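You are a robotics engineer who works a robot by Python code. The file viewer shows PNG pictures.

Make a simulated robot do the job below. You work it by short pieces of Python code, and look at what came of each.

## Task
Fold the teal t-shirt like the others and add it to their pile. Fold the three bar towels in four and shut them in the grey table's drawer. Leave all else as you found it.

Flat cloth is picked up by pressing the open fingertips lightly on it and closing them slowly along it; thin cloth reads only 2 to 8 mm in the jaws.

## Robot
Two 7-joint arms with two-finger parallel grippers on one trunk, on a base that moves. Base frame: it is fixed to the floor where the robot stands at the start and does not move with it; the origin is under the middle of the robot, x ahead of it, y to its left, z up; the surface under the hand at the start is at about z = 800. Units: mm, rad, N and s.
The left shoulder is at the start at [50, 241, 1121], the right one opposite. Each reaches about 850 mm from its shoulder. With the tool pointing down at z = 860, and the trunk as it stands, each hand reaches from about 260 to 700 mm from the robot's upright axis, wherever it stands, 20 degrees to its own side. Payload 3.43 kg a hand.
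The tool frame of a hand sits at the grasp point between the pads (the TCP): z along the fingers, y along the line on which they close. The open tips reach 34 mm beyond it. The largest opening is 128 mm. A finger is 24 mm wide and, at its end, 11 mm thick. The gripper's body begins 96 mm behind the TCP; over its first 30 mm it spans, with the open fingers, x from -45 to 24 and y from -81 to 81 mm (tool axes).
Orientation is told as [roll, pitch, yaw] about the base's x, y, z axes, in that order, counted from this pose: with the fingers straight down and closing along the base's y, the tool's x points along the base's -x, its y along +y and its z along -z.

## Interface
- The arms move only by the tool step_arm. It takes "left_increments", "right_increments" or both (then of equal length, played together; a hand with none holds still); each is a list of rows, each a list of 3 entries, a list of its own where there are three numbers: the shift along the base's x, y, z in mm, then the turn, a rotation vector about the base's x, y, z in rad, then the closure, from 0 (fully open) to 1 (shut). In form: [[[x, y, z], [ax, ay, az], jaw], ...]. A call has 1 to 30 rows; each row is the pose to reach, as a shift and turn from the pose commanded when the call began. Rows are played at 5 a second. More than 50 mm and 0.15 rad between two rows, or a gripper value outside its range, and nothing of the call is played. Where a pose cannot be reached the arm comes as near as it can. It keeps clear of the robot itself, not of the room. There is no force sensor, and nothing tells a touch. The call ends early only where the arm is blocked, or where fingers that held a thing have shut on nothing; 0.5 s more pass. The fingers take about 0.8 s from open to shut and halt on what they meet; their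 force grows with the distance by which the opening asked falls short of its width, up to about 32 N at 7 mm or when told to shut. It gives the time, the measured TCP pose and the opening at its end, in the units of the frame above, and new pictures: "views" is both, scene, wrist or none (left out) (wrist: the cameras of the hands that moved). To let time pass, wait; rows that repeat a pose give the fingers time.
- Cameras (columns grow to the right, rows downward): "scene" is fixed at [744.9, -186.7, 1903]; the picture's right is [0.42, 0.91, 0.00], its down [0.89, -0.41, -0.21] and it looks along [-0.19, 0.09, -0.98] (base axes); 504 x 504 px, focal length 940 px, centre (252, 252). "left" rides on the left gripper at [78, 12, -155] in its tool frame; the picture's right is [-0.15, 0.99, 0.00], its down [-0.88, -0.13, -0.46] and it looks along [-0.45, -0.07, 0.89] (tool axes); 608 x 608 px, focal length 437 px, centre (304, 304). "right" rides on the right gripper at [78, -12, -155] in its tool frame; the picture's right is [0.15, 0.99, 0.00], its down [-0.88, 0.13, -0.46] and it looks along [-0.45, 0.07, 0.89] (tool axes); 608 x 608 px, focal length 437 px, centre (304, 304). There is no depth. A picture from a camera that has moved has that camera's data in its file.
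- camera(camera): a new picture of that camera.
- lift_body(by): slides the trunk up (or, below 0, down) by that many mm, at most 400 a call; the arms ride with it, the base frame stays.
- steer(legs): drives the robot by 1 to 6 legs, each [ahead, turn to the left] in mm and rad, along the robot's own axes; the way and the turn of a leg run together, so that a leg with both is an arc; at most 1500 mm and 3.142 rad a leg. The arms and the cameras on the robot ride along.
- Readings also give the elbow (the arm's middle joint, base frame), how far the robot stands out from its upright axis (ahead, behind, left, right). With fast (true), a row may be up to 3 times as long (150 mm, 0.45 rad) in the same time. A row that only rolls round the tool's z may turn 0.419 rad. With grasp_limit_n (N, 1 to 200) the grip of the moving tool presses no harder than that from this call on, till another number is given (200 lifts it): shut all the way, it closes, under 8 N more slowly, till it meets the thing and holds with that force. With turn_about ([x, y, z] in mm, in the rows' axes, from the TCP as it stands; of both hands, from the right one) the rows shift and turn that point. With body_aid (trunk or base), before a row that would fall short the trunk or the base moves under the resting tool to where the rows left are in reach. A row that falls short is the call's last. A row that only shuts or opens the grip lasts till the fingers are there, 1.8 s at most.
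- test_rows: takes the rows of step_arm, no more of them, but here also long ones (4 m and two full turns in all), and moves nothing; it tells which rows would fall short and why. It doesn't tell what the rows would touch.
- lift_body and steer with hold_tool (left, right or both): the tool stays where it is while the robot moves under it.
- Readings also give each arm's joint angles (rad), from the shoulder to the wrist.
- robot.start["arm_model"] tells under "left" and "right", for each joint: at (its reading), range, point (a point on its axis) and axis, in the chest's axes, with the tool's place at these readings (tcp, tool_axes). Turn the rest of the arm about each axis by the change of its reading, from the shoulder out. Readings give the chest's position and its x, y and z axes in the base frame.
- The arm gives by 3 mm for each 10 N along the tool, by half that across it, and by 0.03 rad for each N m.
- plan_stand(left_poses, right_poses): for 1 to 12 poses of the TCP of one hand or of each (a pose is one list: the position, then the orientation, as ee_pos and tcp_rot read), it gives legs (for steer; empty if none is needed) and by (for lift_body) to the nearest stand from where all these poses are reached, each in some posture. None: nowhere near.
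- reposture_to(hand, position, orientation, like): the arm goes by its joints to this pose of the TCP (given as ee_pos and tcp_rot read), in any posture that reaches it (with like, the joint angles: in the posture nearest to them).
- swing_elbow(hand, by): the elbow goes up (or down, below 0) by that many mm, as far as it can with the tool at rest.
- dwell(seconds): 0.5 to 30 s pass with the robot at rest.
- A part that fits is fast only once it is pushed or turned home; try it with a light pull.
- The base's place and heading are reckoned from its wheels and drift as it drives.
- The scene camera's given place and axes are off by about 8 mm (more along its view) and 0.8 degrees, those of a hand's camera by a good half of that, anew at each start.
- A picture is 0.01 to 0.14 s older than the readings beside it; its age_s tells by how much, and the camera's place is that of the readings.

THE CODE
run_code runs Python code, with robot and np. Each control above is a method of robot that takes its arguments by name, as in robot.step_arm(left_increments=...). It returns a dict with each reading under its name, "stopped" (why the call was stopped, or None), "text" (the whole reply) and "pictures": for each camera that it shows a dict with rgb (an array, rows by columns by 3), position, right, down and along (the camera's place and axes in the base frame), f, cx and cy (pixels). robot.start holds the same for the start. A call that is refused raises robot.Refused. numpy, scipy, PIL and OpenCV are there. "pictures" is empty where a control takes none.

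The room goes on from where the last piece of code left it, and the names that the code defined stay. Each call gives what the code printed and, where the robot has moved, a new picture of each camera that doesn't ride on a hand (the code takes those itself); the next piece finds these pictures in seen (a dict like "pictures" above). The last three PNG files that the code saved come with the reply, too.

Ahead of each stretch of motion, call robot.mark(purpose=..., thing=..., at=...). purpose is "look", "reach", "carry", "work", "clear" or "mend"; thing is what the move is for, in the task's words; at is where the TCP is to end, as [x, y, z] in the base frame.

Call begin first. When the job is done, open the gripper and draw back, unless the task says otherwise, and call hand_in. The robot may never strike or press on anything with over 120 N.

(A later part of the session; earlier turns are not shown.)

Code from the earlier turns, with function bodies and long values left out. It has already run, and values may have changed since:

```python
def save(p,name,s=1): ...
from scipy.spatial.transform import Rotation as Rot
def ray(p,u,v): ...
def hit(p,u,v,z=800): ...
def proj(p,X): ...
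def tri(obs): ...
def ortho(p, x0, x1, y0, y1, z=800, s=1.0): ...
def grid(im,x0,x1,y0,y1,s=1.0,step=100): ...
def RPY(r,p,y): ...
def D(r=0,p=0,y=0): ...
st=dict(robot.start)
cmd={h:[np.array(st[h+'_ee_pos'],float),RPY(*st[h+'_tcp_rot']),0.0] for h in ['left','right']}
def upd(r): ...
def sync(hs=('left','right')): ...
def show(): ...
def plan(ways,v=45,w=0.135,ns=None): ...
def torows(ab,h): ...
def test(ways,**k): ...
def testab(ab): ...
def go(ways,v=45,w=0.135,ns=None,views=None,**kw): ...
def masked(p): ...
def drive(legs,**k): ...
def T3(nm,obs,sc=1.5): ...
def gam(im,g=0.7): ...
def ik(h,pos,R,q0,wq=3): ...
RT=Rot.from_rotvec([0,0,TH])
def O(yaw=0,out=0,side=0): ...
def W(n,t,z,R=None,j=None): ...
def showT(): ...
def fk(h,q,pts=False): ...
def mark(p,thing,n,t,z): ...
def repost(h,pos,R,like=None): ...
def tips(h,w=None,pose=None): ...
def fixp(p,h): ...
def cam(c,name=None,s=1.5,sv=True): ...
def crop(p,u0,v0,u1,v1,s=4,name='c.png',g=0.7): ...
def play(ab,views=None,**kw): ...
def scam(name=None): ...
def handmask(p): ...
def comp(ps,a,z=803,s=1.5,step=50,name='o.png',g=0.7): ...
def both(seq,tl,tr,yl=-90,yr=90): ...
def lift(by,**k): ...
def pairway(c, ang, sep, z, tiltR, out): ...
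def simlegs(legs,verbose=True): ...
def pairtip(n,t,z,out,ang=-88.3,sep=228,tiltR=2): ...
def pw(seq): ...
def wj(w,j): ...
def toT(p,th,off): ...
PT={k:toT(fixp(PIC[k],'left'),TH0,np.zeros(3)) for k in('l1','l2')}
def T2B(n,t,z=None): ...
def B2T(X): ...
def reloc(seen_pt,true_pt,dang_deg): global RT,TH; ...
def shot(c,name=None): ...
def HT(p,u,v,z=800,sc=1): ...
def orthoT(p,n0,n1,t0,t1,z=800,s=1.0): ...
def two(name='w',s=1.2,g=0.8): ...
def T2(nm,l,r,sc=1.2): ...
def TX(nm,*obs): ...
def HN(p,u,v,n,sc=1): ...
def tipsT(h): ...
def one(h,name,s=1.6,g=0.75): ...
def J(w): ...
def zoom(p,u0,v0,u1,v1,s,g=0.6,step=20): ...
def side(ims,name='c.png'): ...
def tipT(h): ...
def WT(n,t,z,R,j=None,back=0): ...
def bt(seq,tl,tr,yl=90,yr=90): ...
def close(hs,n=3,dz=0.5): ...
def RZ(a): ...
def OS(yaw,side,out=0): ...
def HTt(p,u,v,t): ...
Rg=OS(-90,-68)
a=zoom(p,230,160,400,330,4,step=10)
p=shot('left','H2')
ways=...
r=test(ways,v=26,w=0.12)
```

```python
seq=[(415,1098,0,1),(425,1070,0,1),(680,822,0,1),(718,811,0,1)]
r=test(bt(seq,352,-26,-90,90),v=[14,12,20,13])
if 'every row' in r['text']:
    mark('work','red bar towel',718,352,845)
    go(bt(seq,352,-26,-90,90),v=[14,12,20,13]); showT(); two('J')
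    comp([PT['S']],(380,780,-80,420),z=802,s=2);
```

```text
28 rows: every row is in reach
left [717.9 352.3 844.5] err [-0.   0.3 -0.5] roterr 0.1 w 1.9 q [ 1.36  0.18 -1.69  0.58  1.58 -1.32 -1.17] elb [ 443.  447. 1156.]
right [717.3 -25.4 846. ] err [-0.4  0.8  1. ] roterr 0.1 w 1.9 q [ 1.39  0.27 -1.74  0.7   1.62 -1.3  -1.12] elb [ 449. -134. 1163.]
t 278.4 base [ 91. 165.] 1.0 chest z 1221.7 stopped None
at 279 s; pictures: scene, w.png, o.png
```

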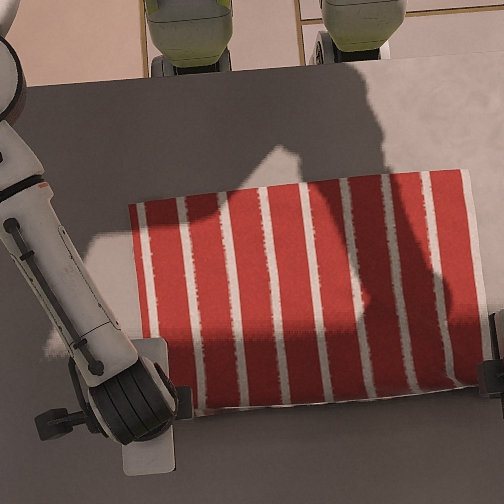

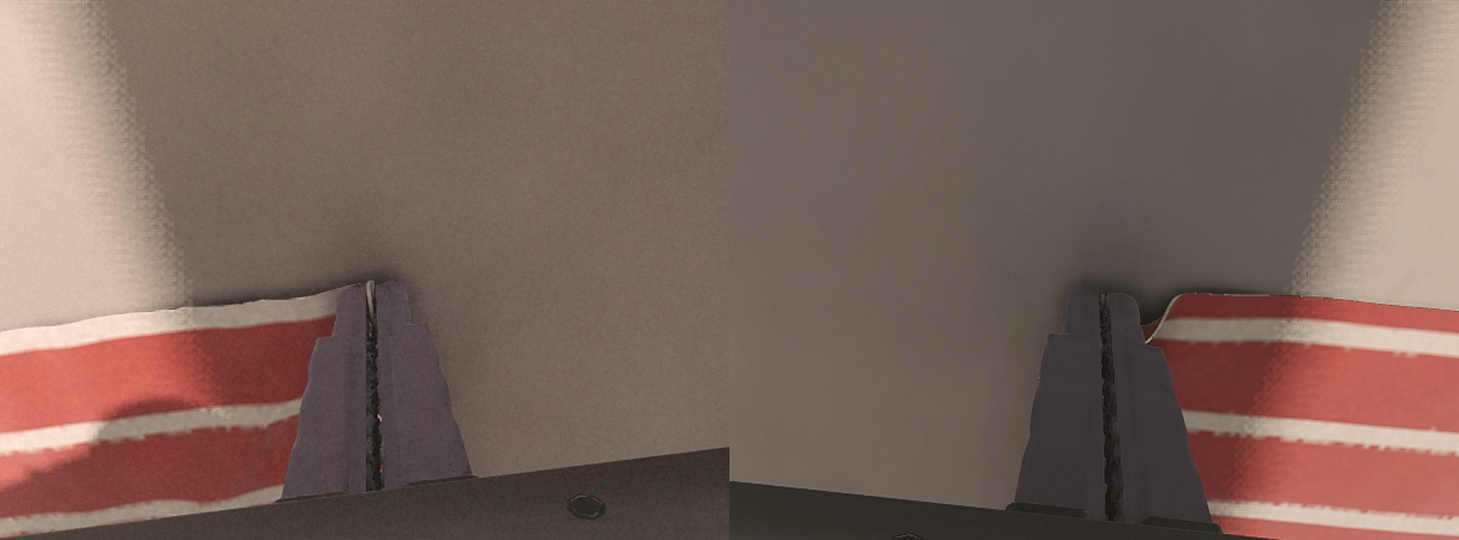

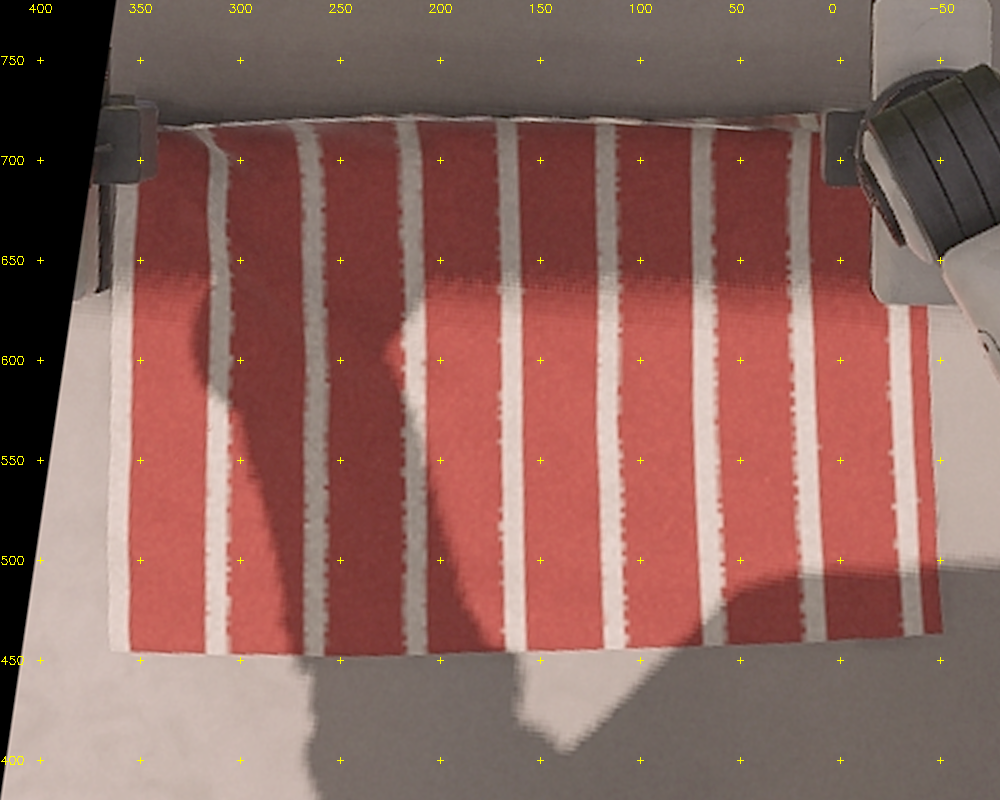

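```python
seq=[(720,810,1,J(24)),(733,810,4,J(24)),(750,813,8,J(24)),(755,835,10,J(30)),(740,890,8,J(50))]
w=bt(seq,352,-26,-90,90); v=[10,8,8,12,25]; ns=[2,0,0,0,0]
r=test(w,v=v,ns=ns)
if 'every row' in r['text']:
    mark('clear','red bar towel',735,352,924)
    go(w,v=v,ns=ns); showT(); two('J')
    comp([PT['S']],(380,800,-80,420),z=802,s=2);
```

```text
11 rows: every row is in reach
left [735.9 352.5 923.8] err [0.7 0.3 0.1] roterr 0.2 w 50.0 q [ 1.52  0.32 -1.71  0.9   1.55 -1.3  -1.  ] elb [ 440.  491. 1202.]
right [735.5 -26.1 924.4] err [ 0.2 -0.1  0.7] roterr 0.2 w 50.0 q [ 1.54  0.39 -1.74  0.97  1.57 -1.29 -0.96] elb [ 445. -172. 1208.]
t 281.3 base [ 91. 165.] 1.0 chest z 1220.9 stopped None
at 281 s; pictures: scene, w.png, o.png
```

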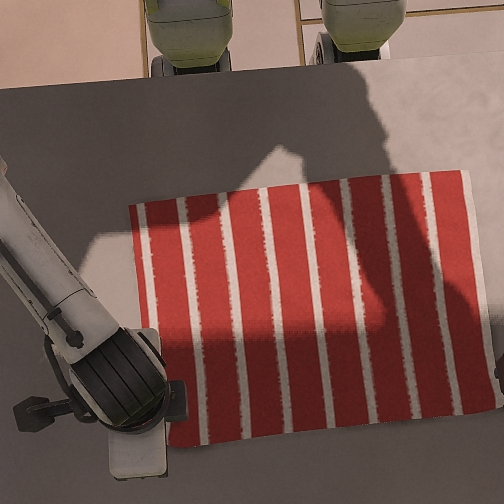

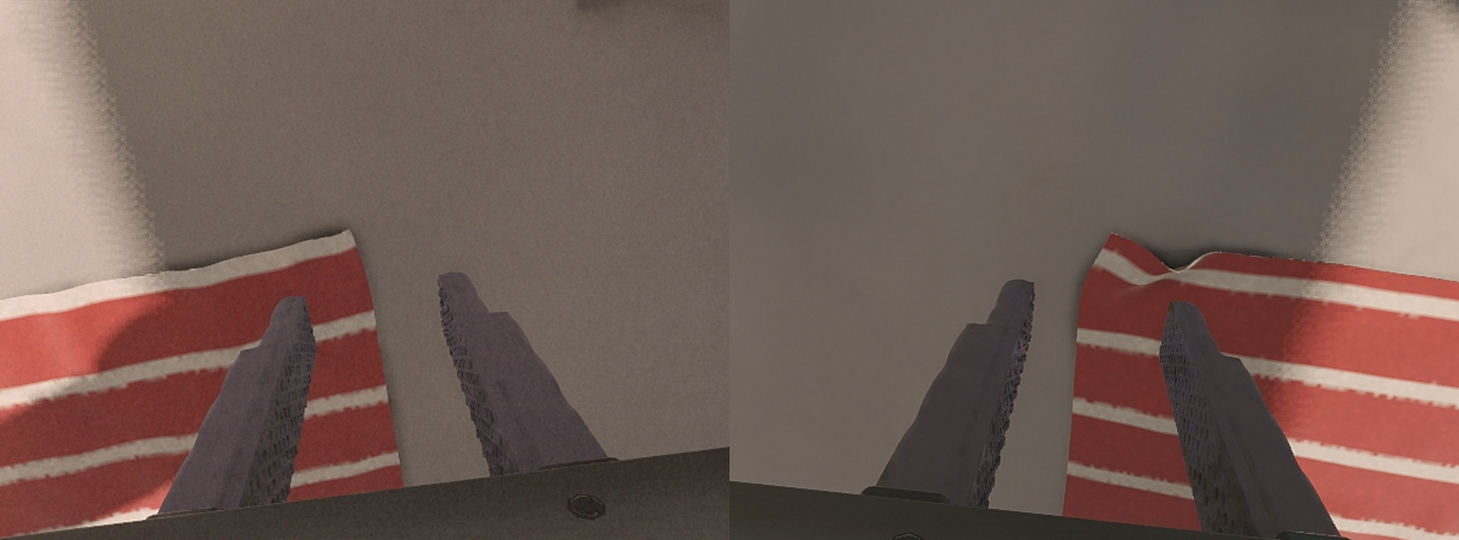

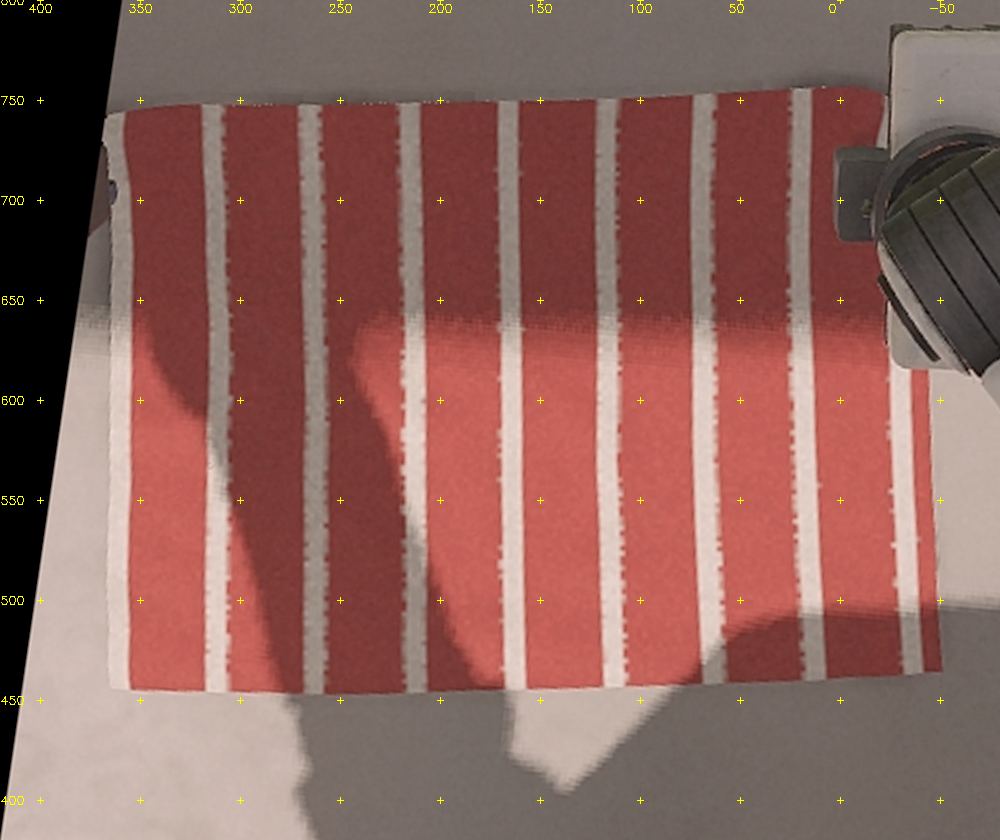

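```python
def OF(yaw,out,side):
    """yaw, then lean outward about t, then lean sideways about n"""
    return RT*Rot.from_rotvec([np.radians(side),0,0])*Rot.from_rotvec([0,-np.radians(out),0])*RZ(yaw)
def press_z(tilt,layers=1,p=3):
    # fingertip-centre height to command for a light press
    return 802.5+(layers-1)*1.2+12*np.sin(np.radians(abs(tilt)))*0.85-p
tn,tf=157.5,161.5; nn,nf=471,737
A1={'left':[WT(nf,tf,860,OF(-180,17,0),J(44)),WT(nf,tf,820,OF(-180,17,0)),WT(nf,tf,press_z(17),OF(-180,17,0))],
    'right':[WT(nn,tn,860,OF(0,0,0),J(44)),WT(nn,tn,818,OF(0,0,0)),WT(nn,tn,press_z(0),OF(0,0,0))]}
def lay1(seq,nn,nf,dt,tilt=17):
    return {'left':[WT(nf,t+dt,z,OF(-180,tilt,s),j) for t,z,s,j in seq],'right':[WT(nn,t,z,OF(0,0,s),j) for t,z,s,j in seq]}
seqA=[(157,850,0,1),(150,1005,0,1),(155,985,0,1),(330,826,-12,1),(362,814,-18,1)]
B1=lay1(seqA,nn-3,nf,3)
r=test({h:A1[h]+B1[h] for h in A1})
if 'every row' in r['text']:
    mark('reach','red bar towel',726,tf,835)
    go(A1,v=[40,22,7],w=0.145); showT(); two('N')
```

```text
28 rows: right hand would fall short: row 26, 27, 28 (row 26: the arm would meet the robot's body; short by 15.0 mm and 0.017 rad; no clear posture reaches the last pose from here; it does with the tool turned by [0.506, -0.157, 0.0] rad about the base axes; with body_aid the robot looks for a place from which the rows are in reach)
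at 281 s; pictures: scene
```

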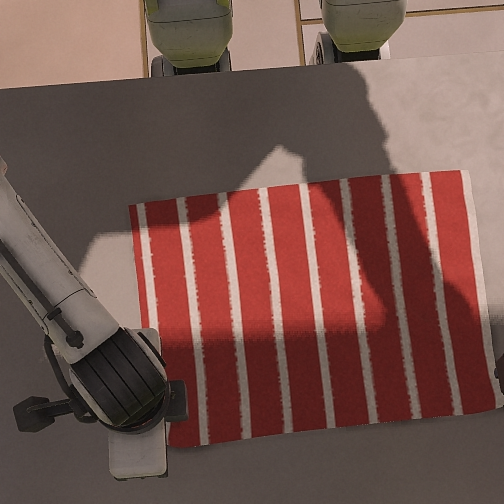

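```python
def lay1(seq,nn,nf,dt,tilt=17):
    return {'left':[WT(nf+dn,t+dt,z,OF(-180,tilt+dti,s),j) for t,z,s,j,dn,dti in seq],'right':[WT(nn+dn,t,z,OF(0,0,s),j) for t,z,s,j,dn,dti in seq]}
seqA=[(150,850,0,1,0,1),(95,1005,0,1,-15,6),(100,985,0,1,-15,6),(270,826,-8,1,-10,0),(303,814,-12,1,-10,-3)]
B1=lay1(seqA,nn-3,nf,3)
r=test({h:A1[h]+B1[h] for h in A1})
if 'every row' in r['text']:
    mark('reach','red bar towel',726,tf,835)
    go(A1,v=[40,22,7],w=0.145); showT(); two('N')
```

```text
28 rows: right hand would fall short: row 28 (row 28: the arm would meet the robot's body; short by 23.0 mm and 0.052 rad; no clear posture reaches the last pose from here; it does with the tool turned by [0.227, 0.122, -0.035] rad about the base axes; with body_aid the robot looks for a place from which the rows are in reach)
at 281 s; pictures: scene
```

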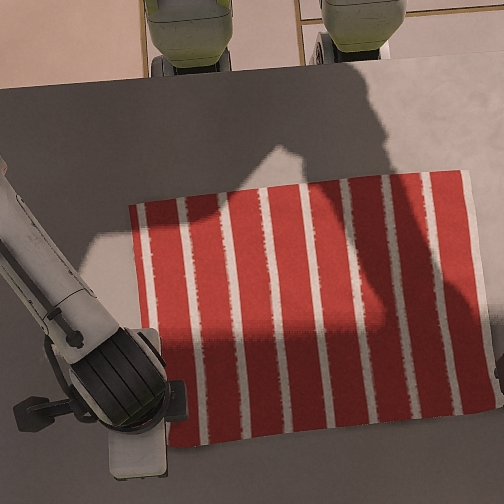

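```python
seqA=[(150,850,0,1,0,1),(95,1005,0,1,-15,6),(100,985,0,1,-15,6),(268,826,0,1,-10,0),(298,813,0,1,-8,-3)]
rel=[(300,812,0,J(26),-8,-3),(325,814,5,J(26),-8,-3),(330,840,6,J(34),-8,-3)]
B1=lay1(seqA+rel,nn-3,nf,3)
r=test({h:A1[h]+B1[h] for h in A1})
if 'every row' in r['text']:
    mark('reach','red bar towel',726,tf,835)
    go(A1,v=[40,22,7],w=0.145); showT(); two('N')
```

```text
31 rows: every row is in reach
left [727.2 161.8 837.7] err [0.2 0.2 2.7] roterr 0.2 w 43.9 q [ 1.35 -0.15 -1.82  0.62  1.38 -1.06 -2.28] elb [ 439.  347. 1151.]
right [470.4 157.7 835.7] err [-0.5  0.4  2.2] roterr 0.2 w 43.9 q [ 1.4   0.25 -1.87  1.74  1.34 -1.27  1.57] elb [ 451. -128. 1165.]
t 284.9 base [ 91. 165.] 1.0 chest z 1221.6 stopped None
at 285 s; pictures: scene, w.png
```

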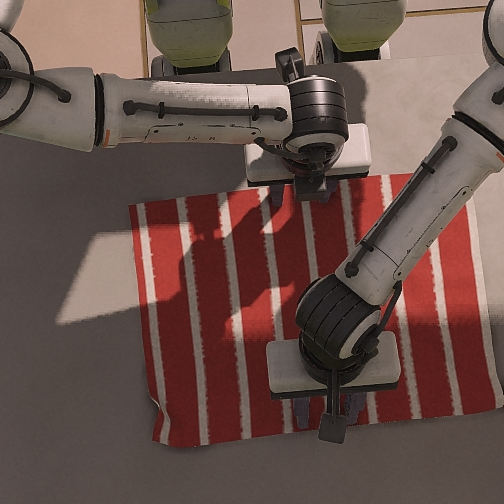

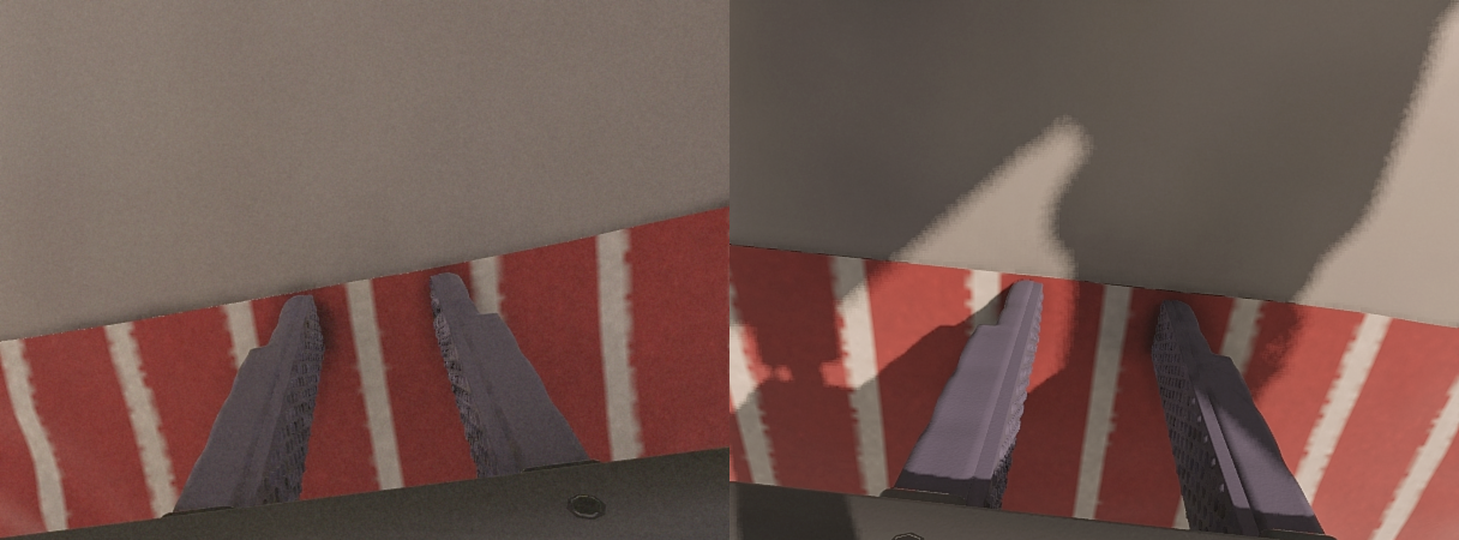

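```python
mark('work','red bar towel',460,298,847)
close(['left','right']); print(st['left_grip_width'],st['right_grip_width'])
if min(st['left_grip_width'],st['right_grip_width'])>1.5:
    go(lay1(seqA[:2],nn-3,nf,3),v=[16,24]); showT(); two('O')
```

```text
2.3 2.3
left [ 708.7   98.4 1036.2] err [ 0.1  0.4 -0.1] roterr 0.2 w 2.3 q [ 1.72 -0.16 -1.74  0.89  1.46 -1.32 -2.07] elb [ 443.  343. 1264.]
right [ 453.    94.7 1039.5] err [-0.1 -0.3  0.5] roterr 0.2 w 2.3 q [ 1.76  0.51 -1.59  2.05  1.76 -1.56  1.55] elb [ 426. -206. 1275.]
t 290.2 base [ 91. 165.] 1.0 chest z 1221.2 stopped None
at 290 s; pictures: scene, w.png
```

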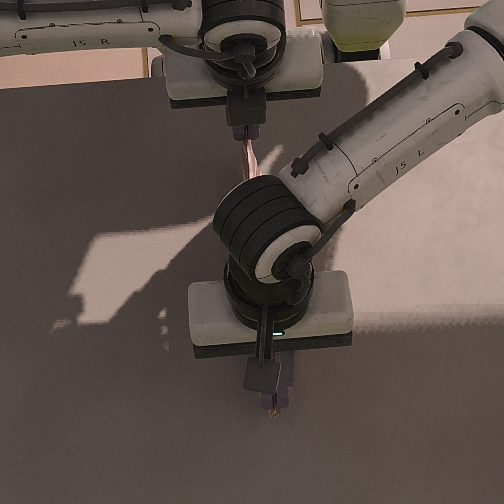

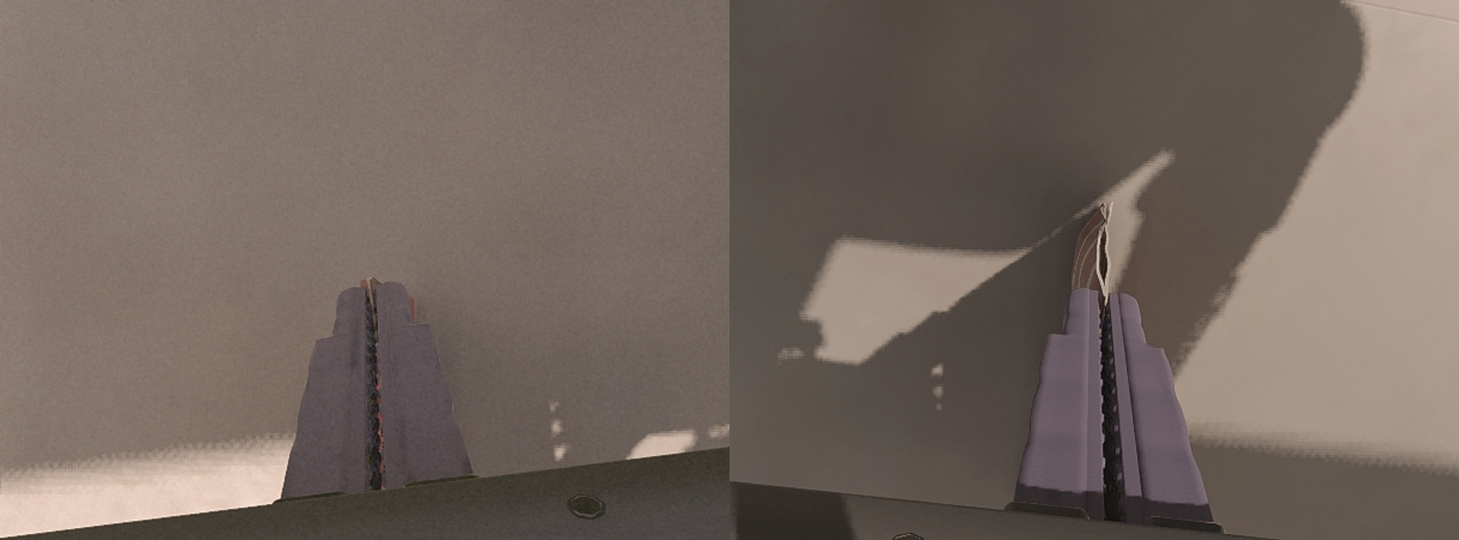

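```python
mark('work','red bar towel',460,298,847)
go(lay1(seqA[2:],nn-3,nf,3),v=[12,20,12]); showT()
mark('clear','red bar towel',460,330,874)
w=lay1(rel,nn-3,nf,3)
w['left'].append(WT(650,470,930,OF(-140,5,0),J(50))); w['right'].append(WT(500,130,920,OF(40,0,0),J(44)))
w['left'].append(WT(520,560,930,OF(-100,0,0),J(50))); w['right'].append(WT(570,-20,930,OF(80,0,0),J(44)))
go(w,v=[10,9,14,40,40],ns=[2,0,0,0,0]); showT(); two('J')
comp([PT['S']],(400,800,20,400),z=803,s=2);
```

```text
left [720.9 301.2 846.3] err [0.2 0.2 0.3] roterr 0.2 w 2.3 q [ 1.42  0.28 -1.83  1.01  1.42 -1.07 -2.33] elb [ 441.  477. 1172.]
right [459.5 297.7 847. ] err [-0.5 -0.1  0. ] roterr 0.2 w 2.3 q [ 1.38 -0.19 -1.83  1.33  1.44 -1.31  1.58] elb [ 443.    7. 1161.]
t 294.4 base [ 91. 165.] 1.0 chest z 1221.7 stopped None
left [520.2 560.8 963.9] err [ 0.4  0.7 -0.1] roterr 0.3 w 50.4 q [ 1.72  1.25 -1.82  1.81  1.59 -1.45 -1.21] elb [ 252.  697. 1234.]
right [570.3 -20.2 964.2] err [ 0.2 -0.3  0.2] roterr 0.2 w 44.3 q [ 1.64  0.73 -1.72  1.74  1.61 -1.46 -0.38] elb [ 397. -263. 1234.]
t 298.7 base [ 91. 165.] 1.0 chest z 1221.3 stopped None
at 299 s; pictures: scene, w.png, o.png
```

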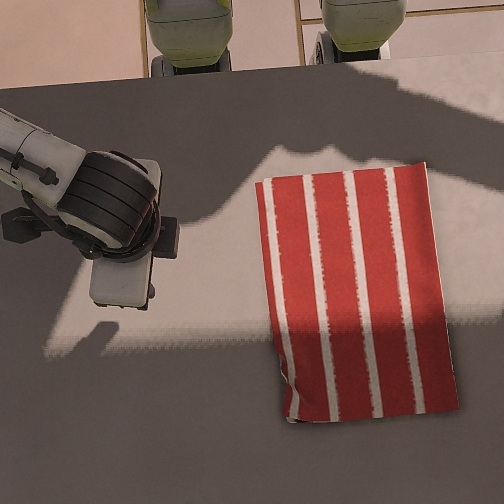

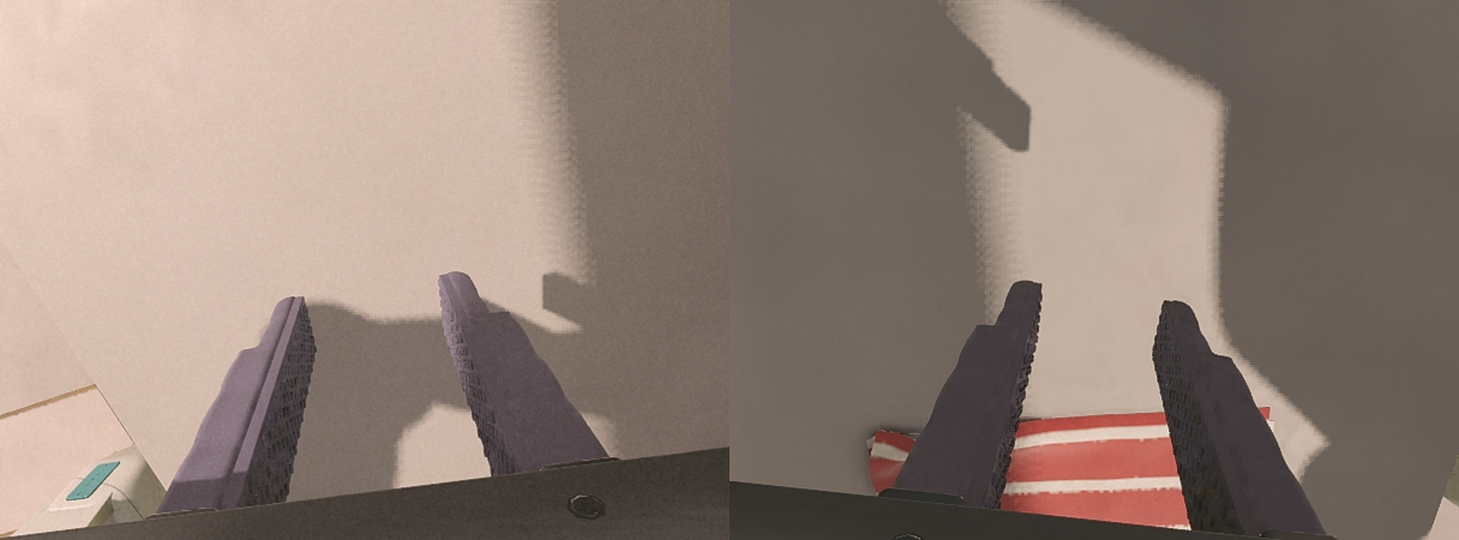

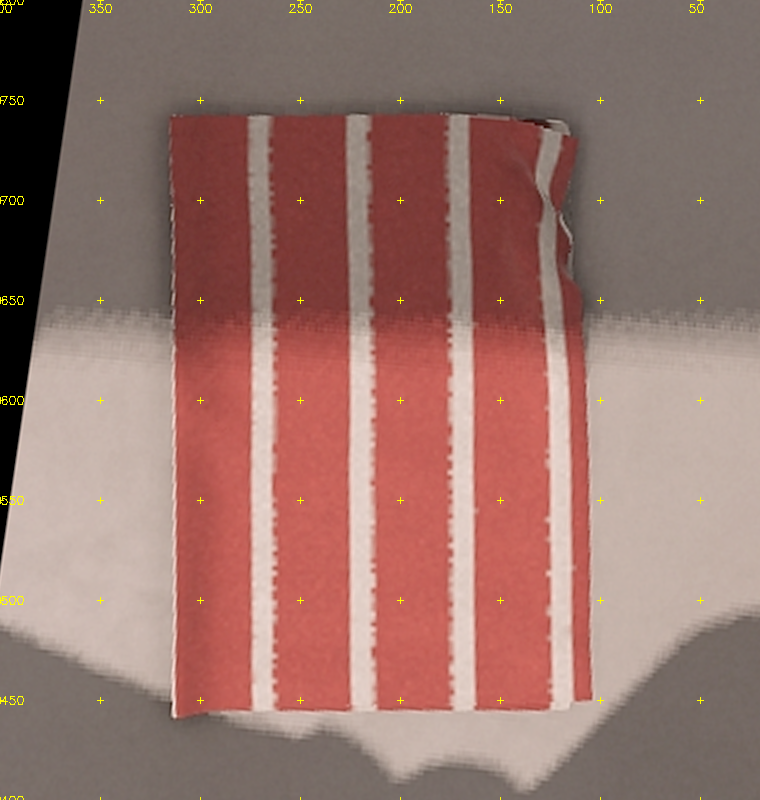

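```python
Rh=OF(-90,20,0)
ways={'left':[W(330,668,930,OF(-90,10,0),J(30)),W(232,668,830,Rh,J(28))]}
r=test({'left':ways['left']+[W(272,668,724,Rh),W(150,668,724,OF(-90,10,0)),W(0,668,724,OF(-90,0,0))]})
mark('reach',"grey table's drawer",232,668,830)
go(ways,v=40); showT(); p=one('left','Z',2)
```

```text
19 rows: every row is in reach
left [232.1 668.6 829.2] err [ 0.3  0.5 -0.8] roterr 0.3 w 29.4 q [ 1.49  2.44 -2.23  2.2   1.23 -0.63 -1.77] elb [ -88.  616. 1226.]
right [570.1 -19.7 964. ] err [0.2 0.2 0. ] roterr 0.3 w 44.3 q [ 1.64  0.73 -1.73  1.74  1.61 -1.46 -0.37] elb [ 397. -263. 1234.]
t 301.1 base [ 91. 165.] 1.0 chest z 1220.1 stopped None
at 301 s; pictures: scene, h.png
```

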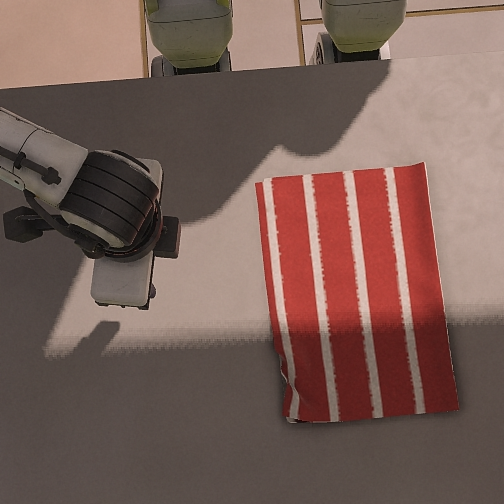

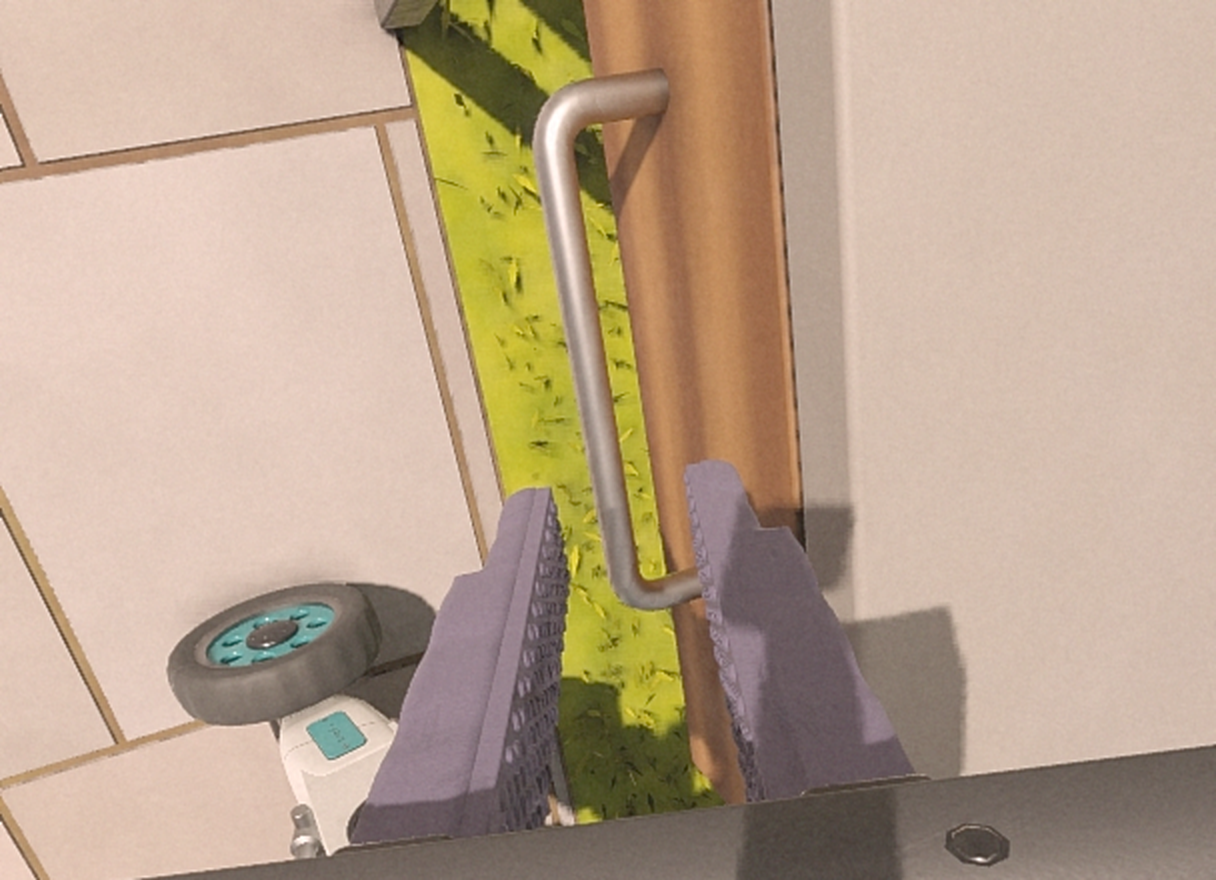

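```python
p=PT['L']
for z in (700,706,712): print(z,'bar',HT(p,555,150,z,2),HT(p,622,560,z,2),'posts',HT(p,600,101,z,2),HT(p,664,595,z,2),'root',HT(p,668,90,z,2))
print('edge',HT(p,836,0,800,2),HT(p,856,500,800,2))
```

```text
700 bar [270.3 749.4 700. ] [270.5 615.5 700. ] posts [286.3 760.1 700. ] [284.7 596.7 700. ] root [308.2 760.2 700. ]
706 bar [268.6 749.3 706. ] [268.8 618.3 706. ] posts [284.2 759.7 706. ] [282.6 599.9 706. ] root [305.6 759.9 706. ]
712 bar [266.8 749.2 712. ] [267.  621.1 712. ] posts [282.1 759.4 712. ] [280.5 603.1 712. ] root [303.  759.6 712. ]
edge [302.5 765.7 800. ] [303.9 659.9 800. ]
at 301 s; pictures: none, as the robot has not moved
```

```python
mark('reach',"grey table's drawer",263,680,723)
go({'left':[WT(274.5,680,691,Rh,J(29),45),WT(274.5,680,691,Rh,J(29),0),(None,None,1)]},v=[25,15,10],ns=[0,0,1]); showT()
def WB(n,out): 
    R=OF(-90,out,0); o=np.radians(out); return WT(n+16*np.sin(o),680,706-16*np.cos(o),R,1)
if 6<st['left_grip_width']<18:
    mark('work',"grey table's drawer",90,680,724)
    go({'left':[WB(249,20)]},v=7); showT()
    if np.linalg.norm(np.array(st['left_ee_pos'])-cmd['left'][0])<6:
        go({'left':[WB(90,8)]},v=18); showT()
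p=one('left','Z',1.6)
```

```text
left [263.5 680.4 723.1] err [0.7 0.2 0.2] roterr 0.2 w 11.8 q [ 1.36  1.83 -2.56  1.88  0.24 -0.17 -0.47] elb [  65.  707. 1220.]
right [570.  -19.8 964.3] err [0.1 0.2 0.3] roterr 0.3 w 44.3 q [ 1.64  0.73 -1.73  1.74  1.6  -1.46 -0.37] elb [ 397. -263. 1235.]
t 303.4 base [ 91. 165.] 1.0 chest z 1221.5 stopped None
left [248.1 680.5 723.1] err [ 5.2 -1.1  0.2] roterr 0.4 w 11.8 q [ 1.32  1.86 -2.56  1.89 -0.07 -0.15 -0.18] elb [  58.  706. 1224.]
right [570.4 -19.4 964.2] err [0.6 0.4 0.2] roterr 0.3 w 44.3 q [ 1.64  0.73 -1.73  1.74  1.6  -1.46 -0.37] elb [ 397. -263. 1235.]
t 304.4 base [ 91. 165.] 1.0 chest z 1221.0 stopped None
left [ 95.1 681.  724.8] err [ 7.5 -1.3  1. ] roterr 1.4 w 11.8 q [ 0.95  1.88 -2.57  1.89 -1.12 -0.21  0.83] elb [  59.  704. 1257.]
right [570.3 -19.8 964.3] err [0.4 0.1 0.3] roterr 0.3 w 44.3 q [ 1.64  0.73 -1.73  1.74  1.6  -1.46 -0.37] elb [ 397. -263. 1235.]
t 306.6 base [ 91. 165.] 1.0 chest z 1221.7 stopped None
at 307 s; pictures: scene, h.png
```

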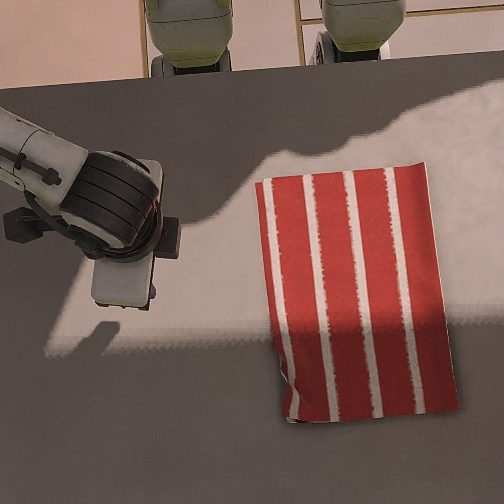

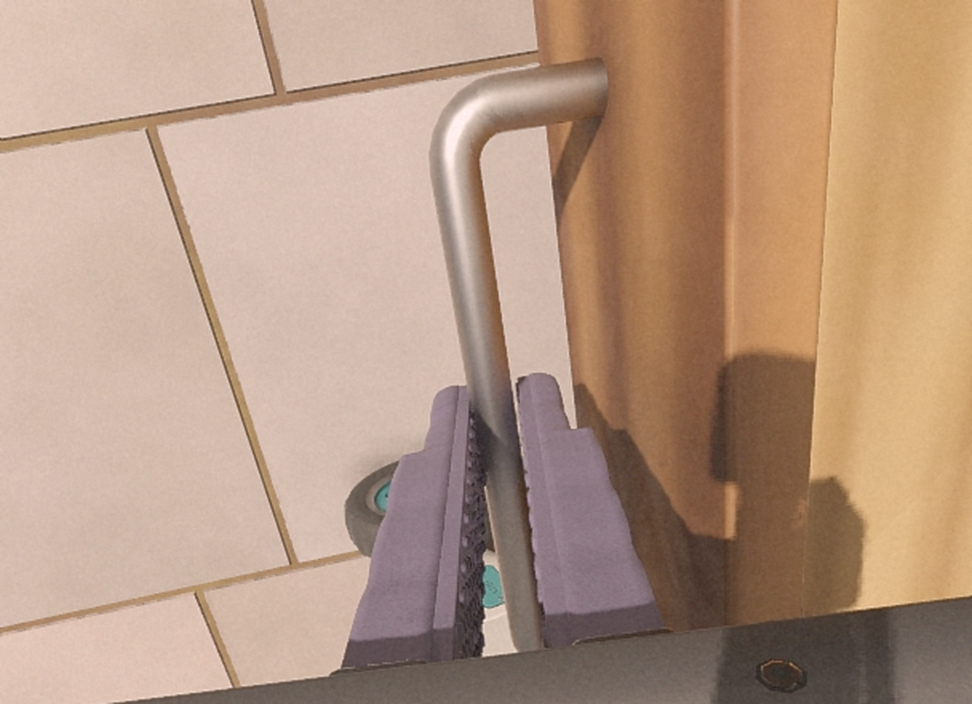

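```python
mark('work',"grey table's drawer",0,680,724)
def lag(h): return np.linalg.norm(np.array(st[h+'_ee_pos'])-cmd[h][0])
def play(ab,views=None,tol=9,**kw):
    n=len(next(iter(ab.values()))); r=None
    nch=int(np.ceil(n/30)); sz=int(np.ceil(n/nch))
    for i in range(0,n,sz):
        a={h+'_increments':torows(ab[h][i:i+sz],h) for h in ab}
        r=robot.step_arm(**a,**kw); upd(r)
        for h in ab: cmd[h]=list(ab[h][min(i+sz,n)-1])
        extra=[l for l in r['text'].split('\n') if l.split(':')[0] not in st]
        if extra: print('NOTE',extra)
        bad=[h for h in ab if lag(h)>tol or (RPY(*st[h+'_tcp_rot'])*cmd[h][1].inv()).magnitude()>0.08]
        if r['stopped'] or bad:
            print('STOPPED/OFF',r['stopped'],bad,[(np.array(st[h+'_ee_pos'])-cmd[h][0]).round(1) for h in ab]); sync(list(ab) if r['stopped'] else bad); break
    return r
r=go({'left':[WB(78,7)]},v=6,tol=25); print(lag('left'),B2T(st['left_ee_pos']))
if lag('left')<10 and not r['stopped']:
    r=go({'left':[WB(0,3)]},v=10,tol=25); print(lag('left'))
showT()
```

```text
6.9701827372568586 [ 82.63413329 680.94622488 724.9       ]
7.012702424816631
left [  5.9 681.2 724.9] err [ 6.9 -1.   0.9] roterr 1.4 w 11.8 q [ 0.57  1.68 -2.58  1.81 -1.35 -0.52  1.2 ] elb [ 110.  715. 1232.]
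right [570.4 -20.1 963.9] err [ 0.4 -0.2 -0.1] roterr 0.3 w 44.3 q [ 1.64  0.73 -1.73  1.74  1.6  -1.46 -0.37] elb [ 397. -263. 1235.]
t 309.3 base [ 91. 165.] 1.0 chest z 1221.5 stopped None
at 309 s; pictures: scene
```

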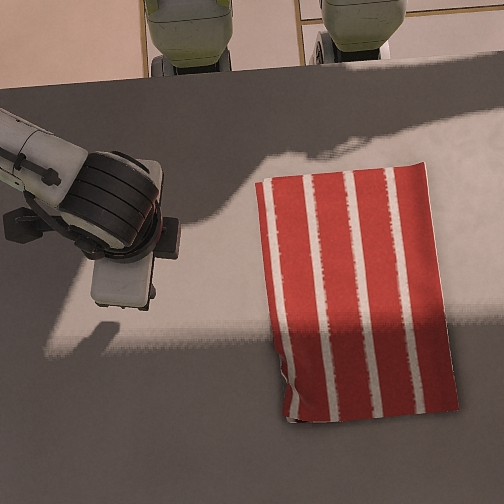

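```python
w0=WB(6,3)
ways={'left':[(w0[0],w0[1],J(30)),W(4,680,820,OF(-90,5,0),J(40)),W(130,720,1000,OF(-90,12,0),J(100))]}
r=test({'left':ways['left']+[W(400,500,950,OF(-90,5,0)),W(595,298,880,OF(-90,0,0))]},ns=[2,0,0,0,0])
mark('clear',"grey table's drawer",130,720,1000)
go(ways,v=[10,25,40],ns=[3,0,0]); showT(); p=one('left','Z',2)
```

```text
25 rows: left hand would fall short: row 11, 12, 13, 14, 15, 16, 17, 18, 19, 20, 21, 22, 23, 24, 25 (row 11: joint 1, 2 at its end (1 is at the shoulder); short by 19.0 mm and 0.017 rad; another posture of the arm reaches the last pose; with body_aid the robot looks for a place from which the rows are in reach)
left [130.6 720.5 999.7] err [ 0.7  0.3 -0.3] roterr 0.1 w 99.8 q [-0.51  2.56 -1.76  2.17 -2.04 -0.95  2.03] elb [ 258.  595. 1440.]
right [569.6 -19.8 964.5] err [-0.3  0.3  0.5] roterr 0.2 w 44.3 q [ 1.64  0.73 -1.73  1.74  1.61 -1.45 -0.37] elb [ 397. -263. 1235.]
t 312.6 base [ 91. 165.] 1.0 chest z 1221.2 stopped None
at 313 s; pictures: scene, h.png
```

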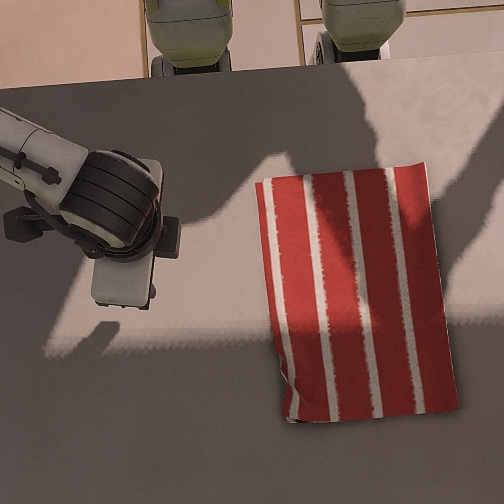

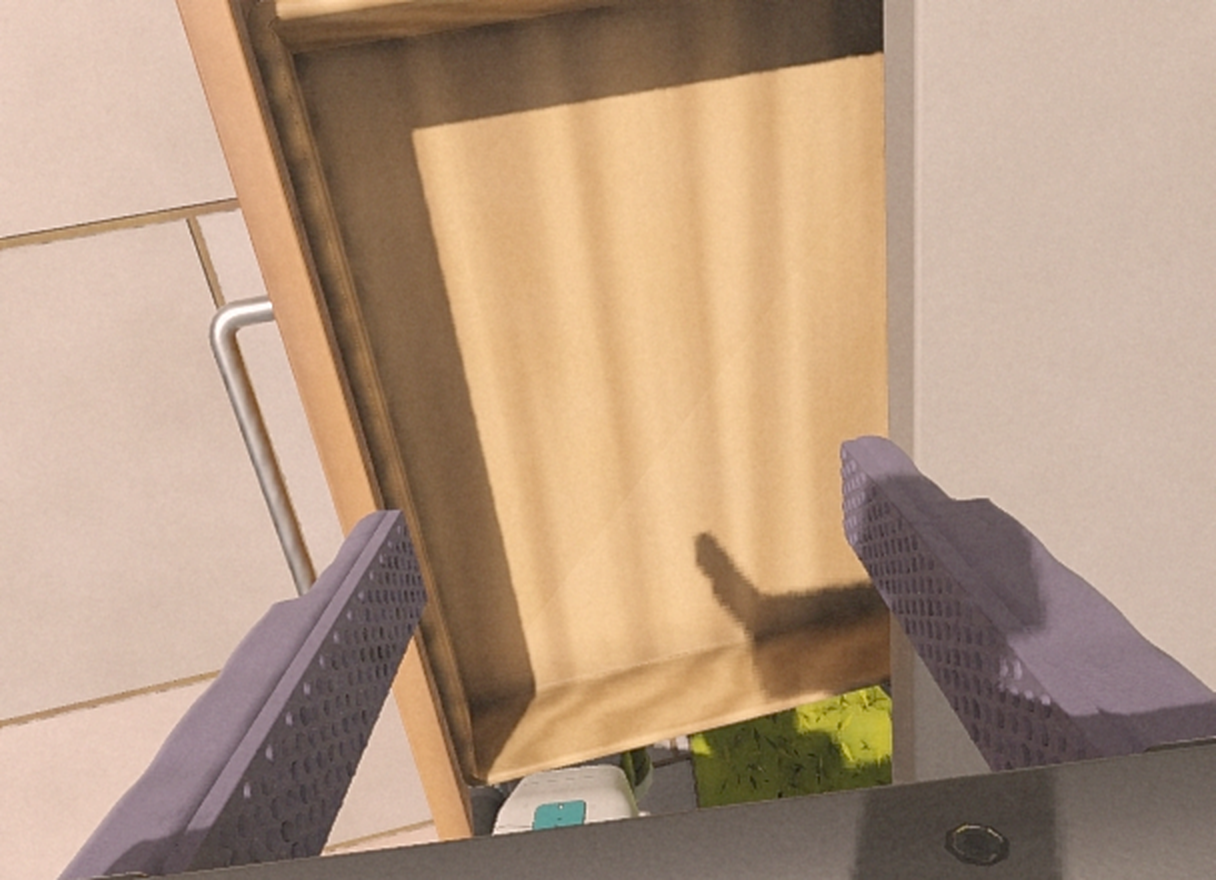

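```python
p=PT['L']; print(p['position'].round())
for z in (650,660,670): print('floor',z,HT(p,297,56,z,2),HT(p,535,690,z,2),HT(p,750,640,z,2))
for z in (735,745,755): print('rim',z,HT(p,280,17,z,2),HT(p,488,781,z,2),HT(p,880,680,z,2))
print('front top',HT(p,176,0,768,2),HT(p,232,0,768,2),'edge',HT(p,918,0,800,2))
q,e=ik('left',T2B(595,298,960),O(-90),np.array([1.6,.6,-1.5,1.5,1.6,-1.6,-.7])); print(q.round(2),e)
mark('reach','red bar towel',595,298,960)
try: repost('left',T2B(595,298,960),O(-90),q)
except robot.Refused as e: print(e)
showT()
```

```text
[ 107.  797. 1154.]
floor 650 [ 68.5 859.6 650. ] [112.6 489.6 650. ] [264.  488.6 650. ]
floor 660 [ 69.3 858.4 660. ] [112.5 495.7 660. ] [260.9 494.7 660. ]
floor 670 [ 70.  857.2 670. ] [112.4 501.9 670. ] [257.8 500.9 670. ]
rim 735 [ 72.5 862.3 735. ] [ 73.9 489.2 735. ] [317.1 491.4 735. ]
rim 745 [ 73.3 860.8 745. ] [ 74.7 496.6 745. ] [312.1 498.7 745. ]
rim 755 [ 74.1 859.2 755. ] [ 75.5 503.9 755. ] [307.1 506.  755. ]
front top [ 42.6 866.  768. ] [ 60.8 863.9 768. ] edge [301.9 831.  800. ]
[ 1.51  0.5  -1.57  1.53  1.52 -1.54 -0.55] 0.010419427203425534
left [595.1 298.  960.2] err [ 0.1 -0.   0.2] roterr 0.2 w 99.8 q [ 1.48  0.51 -1.52  1.54  1.49 -1.57 -0.56] elb [ 420.  543. 1197.]
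right [570.  -19.8 964.3] err [0.1 0.2 0.3] roterr 0.3 w 44.3 q [ 1.64  0.73 -1.73  1.74  1.61 -1.46 -0.37] elb [ 397. -263. 1235.]
t 318.4 base [ 91. 165.] 1.0 chest z 1220.4 stopped None
at 318 s; pictures: scene
```

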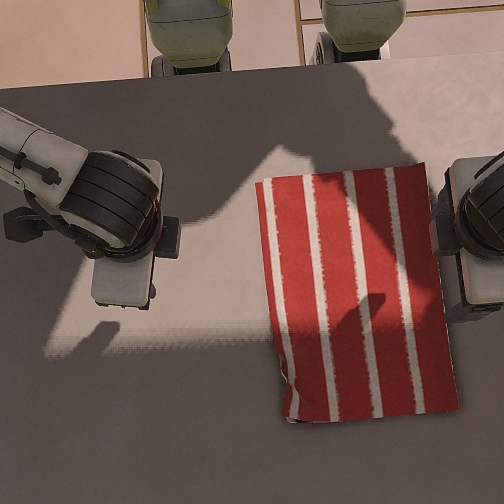

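```python
def mid2(nl,tl,nr,tr,ang=0):
    Rl=O(-90+ang);Rr=O(90+ang); z=press_z(0,2)
    return {'left':[WT(nl,tl,860,Rl,J(44)),WT(nl,tl,820,Rl),WT(nl,tl,z,Rl)],'right':[WT(nr,tr,860,Rr,J(44)),WT(nr,tr,820,Rr),WT(nr,tr,z,Rr)]}
mark('reach','red bar towel',593,298,834)
go(mid2(593,298,594,122),v=[35,22,7]); showT(); two('N')
mark('work','red bar towel',593,299,1010)
close(['left','right']); print(st['left_grip_width'],st['right_grip_width'])
if min(st['left_grip_width'],st['right_grip_width'])>2.5:
    go(bt([(593,845,0,1),(560,975,0,1)],299,121,-90,90),v=[16,22]); showT(); two('O')
```

```text
left [592.7 298.  836.4] err [-0.3  0.1  1.7] roterr 0.2 w 43.9 q [ 1.28  0.46 -1.62  1.43  1.34 -1.36 -0.59] elb [ 414.  531. 1139.]
right [593.8 122.2 836.8] err [-0.1  0.2  2.1] roterr 0.2 w 44.3 q [ 1.4   0.24 -1.81  1.31  1.48 -1.26 -0.45] elb [ 451. -125. 1165.]
t 320.6 base [ 91. 165.] 1.0 chest z 1221.2 stopped None
3.1 2.3
at 323 s; pictures: scene, w.png
```

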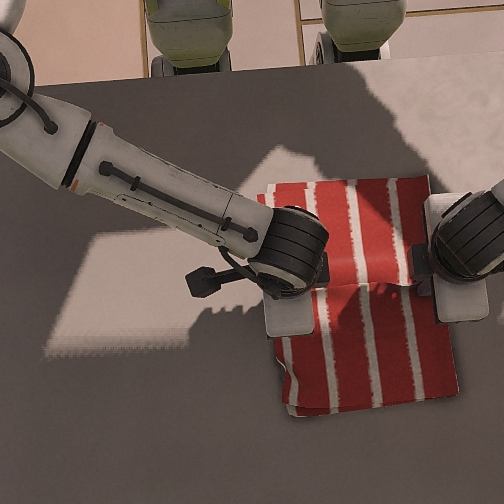

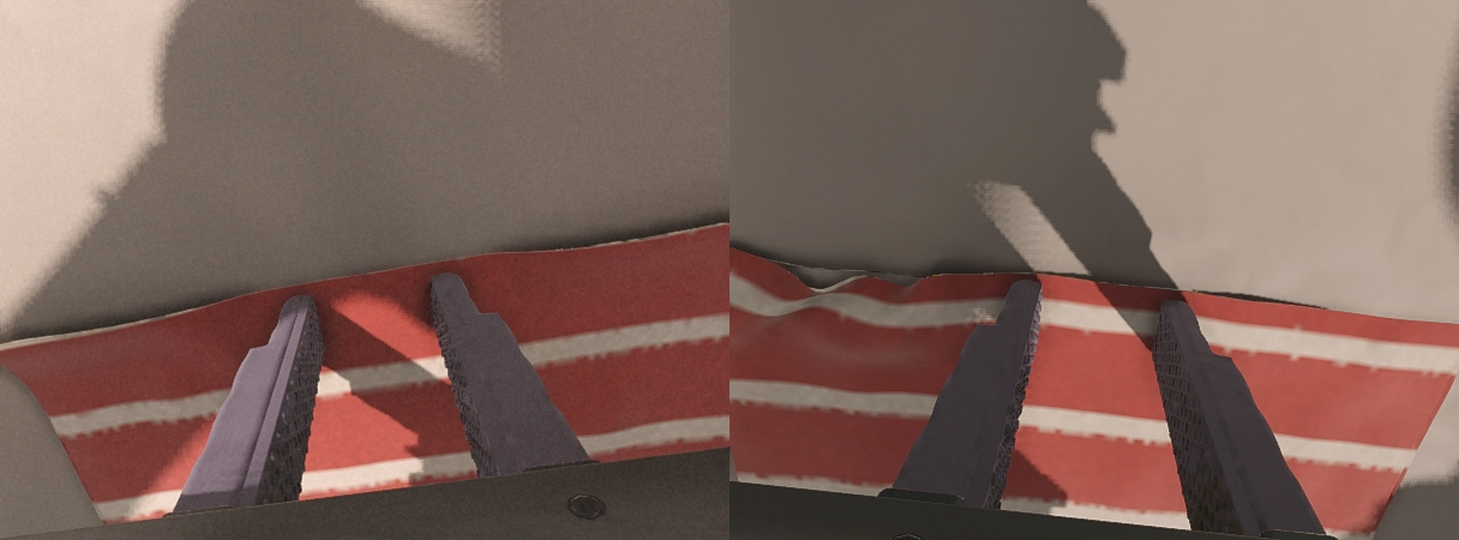

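```python
two('N2'); side([zoom(PT['L'],230,170,390,300,4),zoom(PT['R'],230,170,390,300,4)])
```

```text
at 323 s; pictures: w.png, c.png
```

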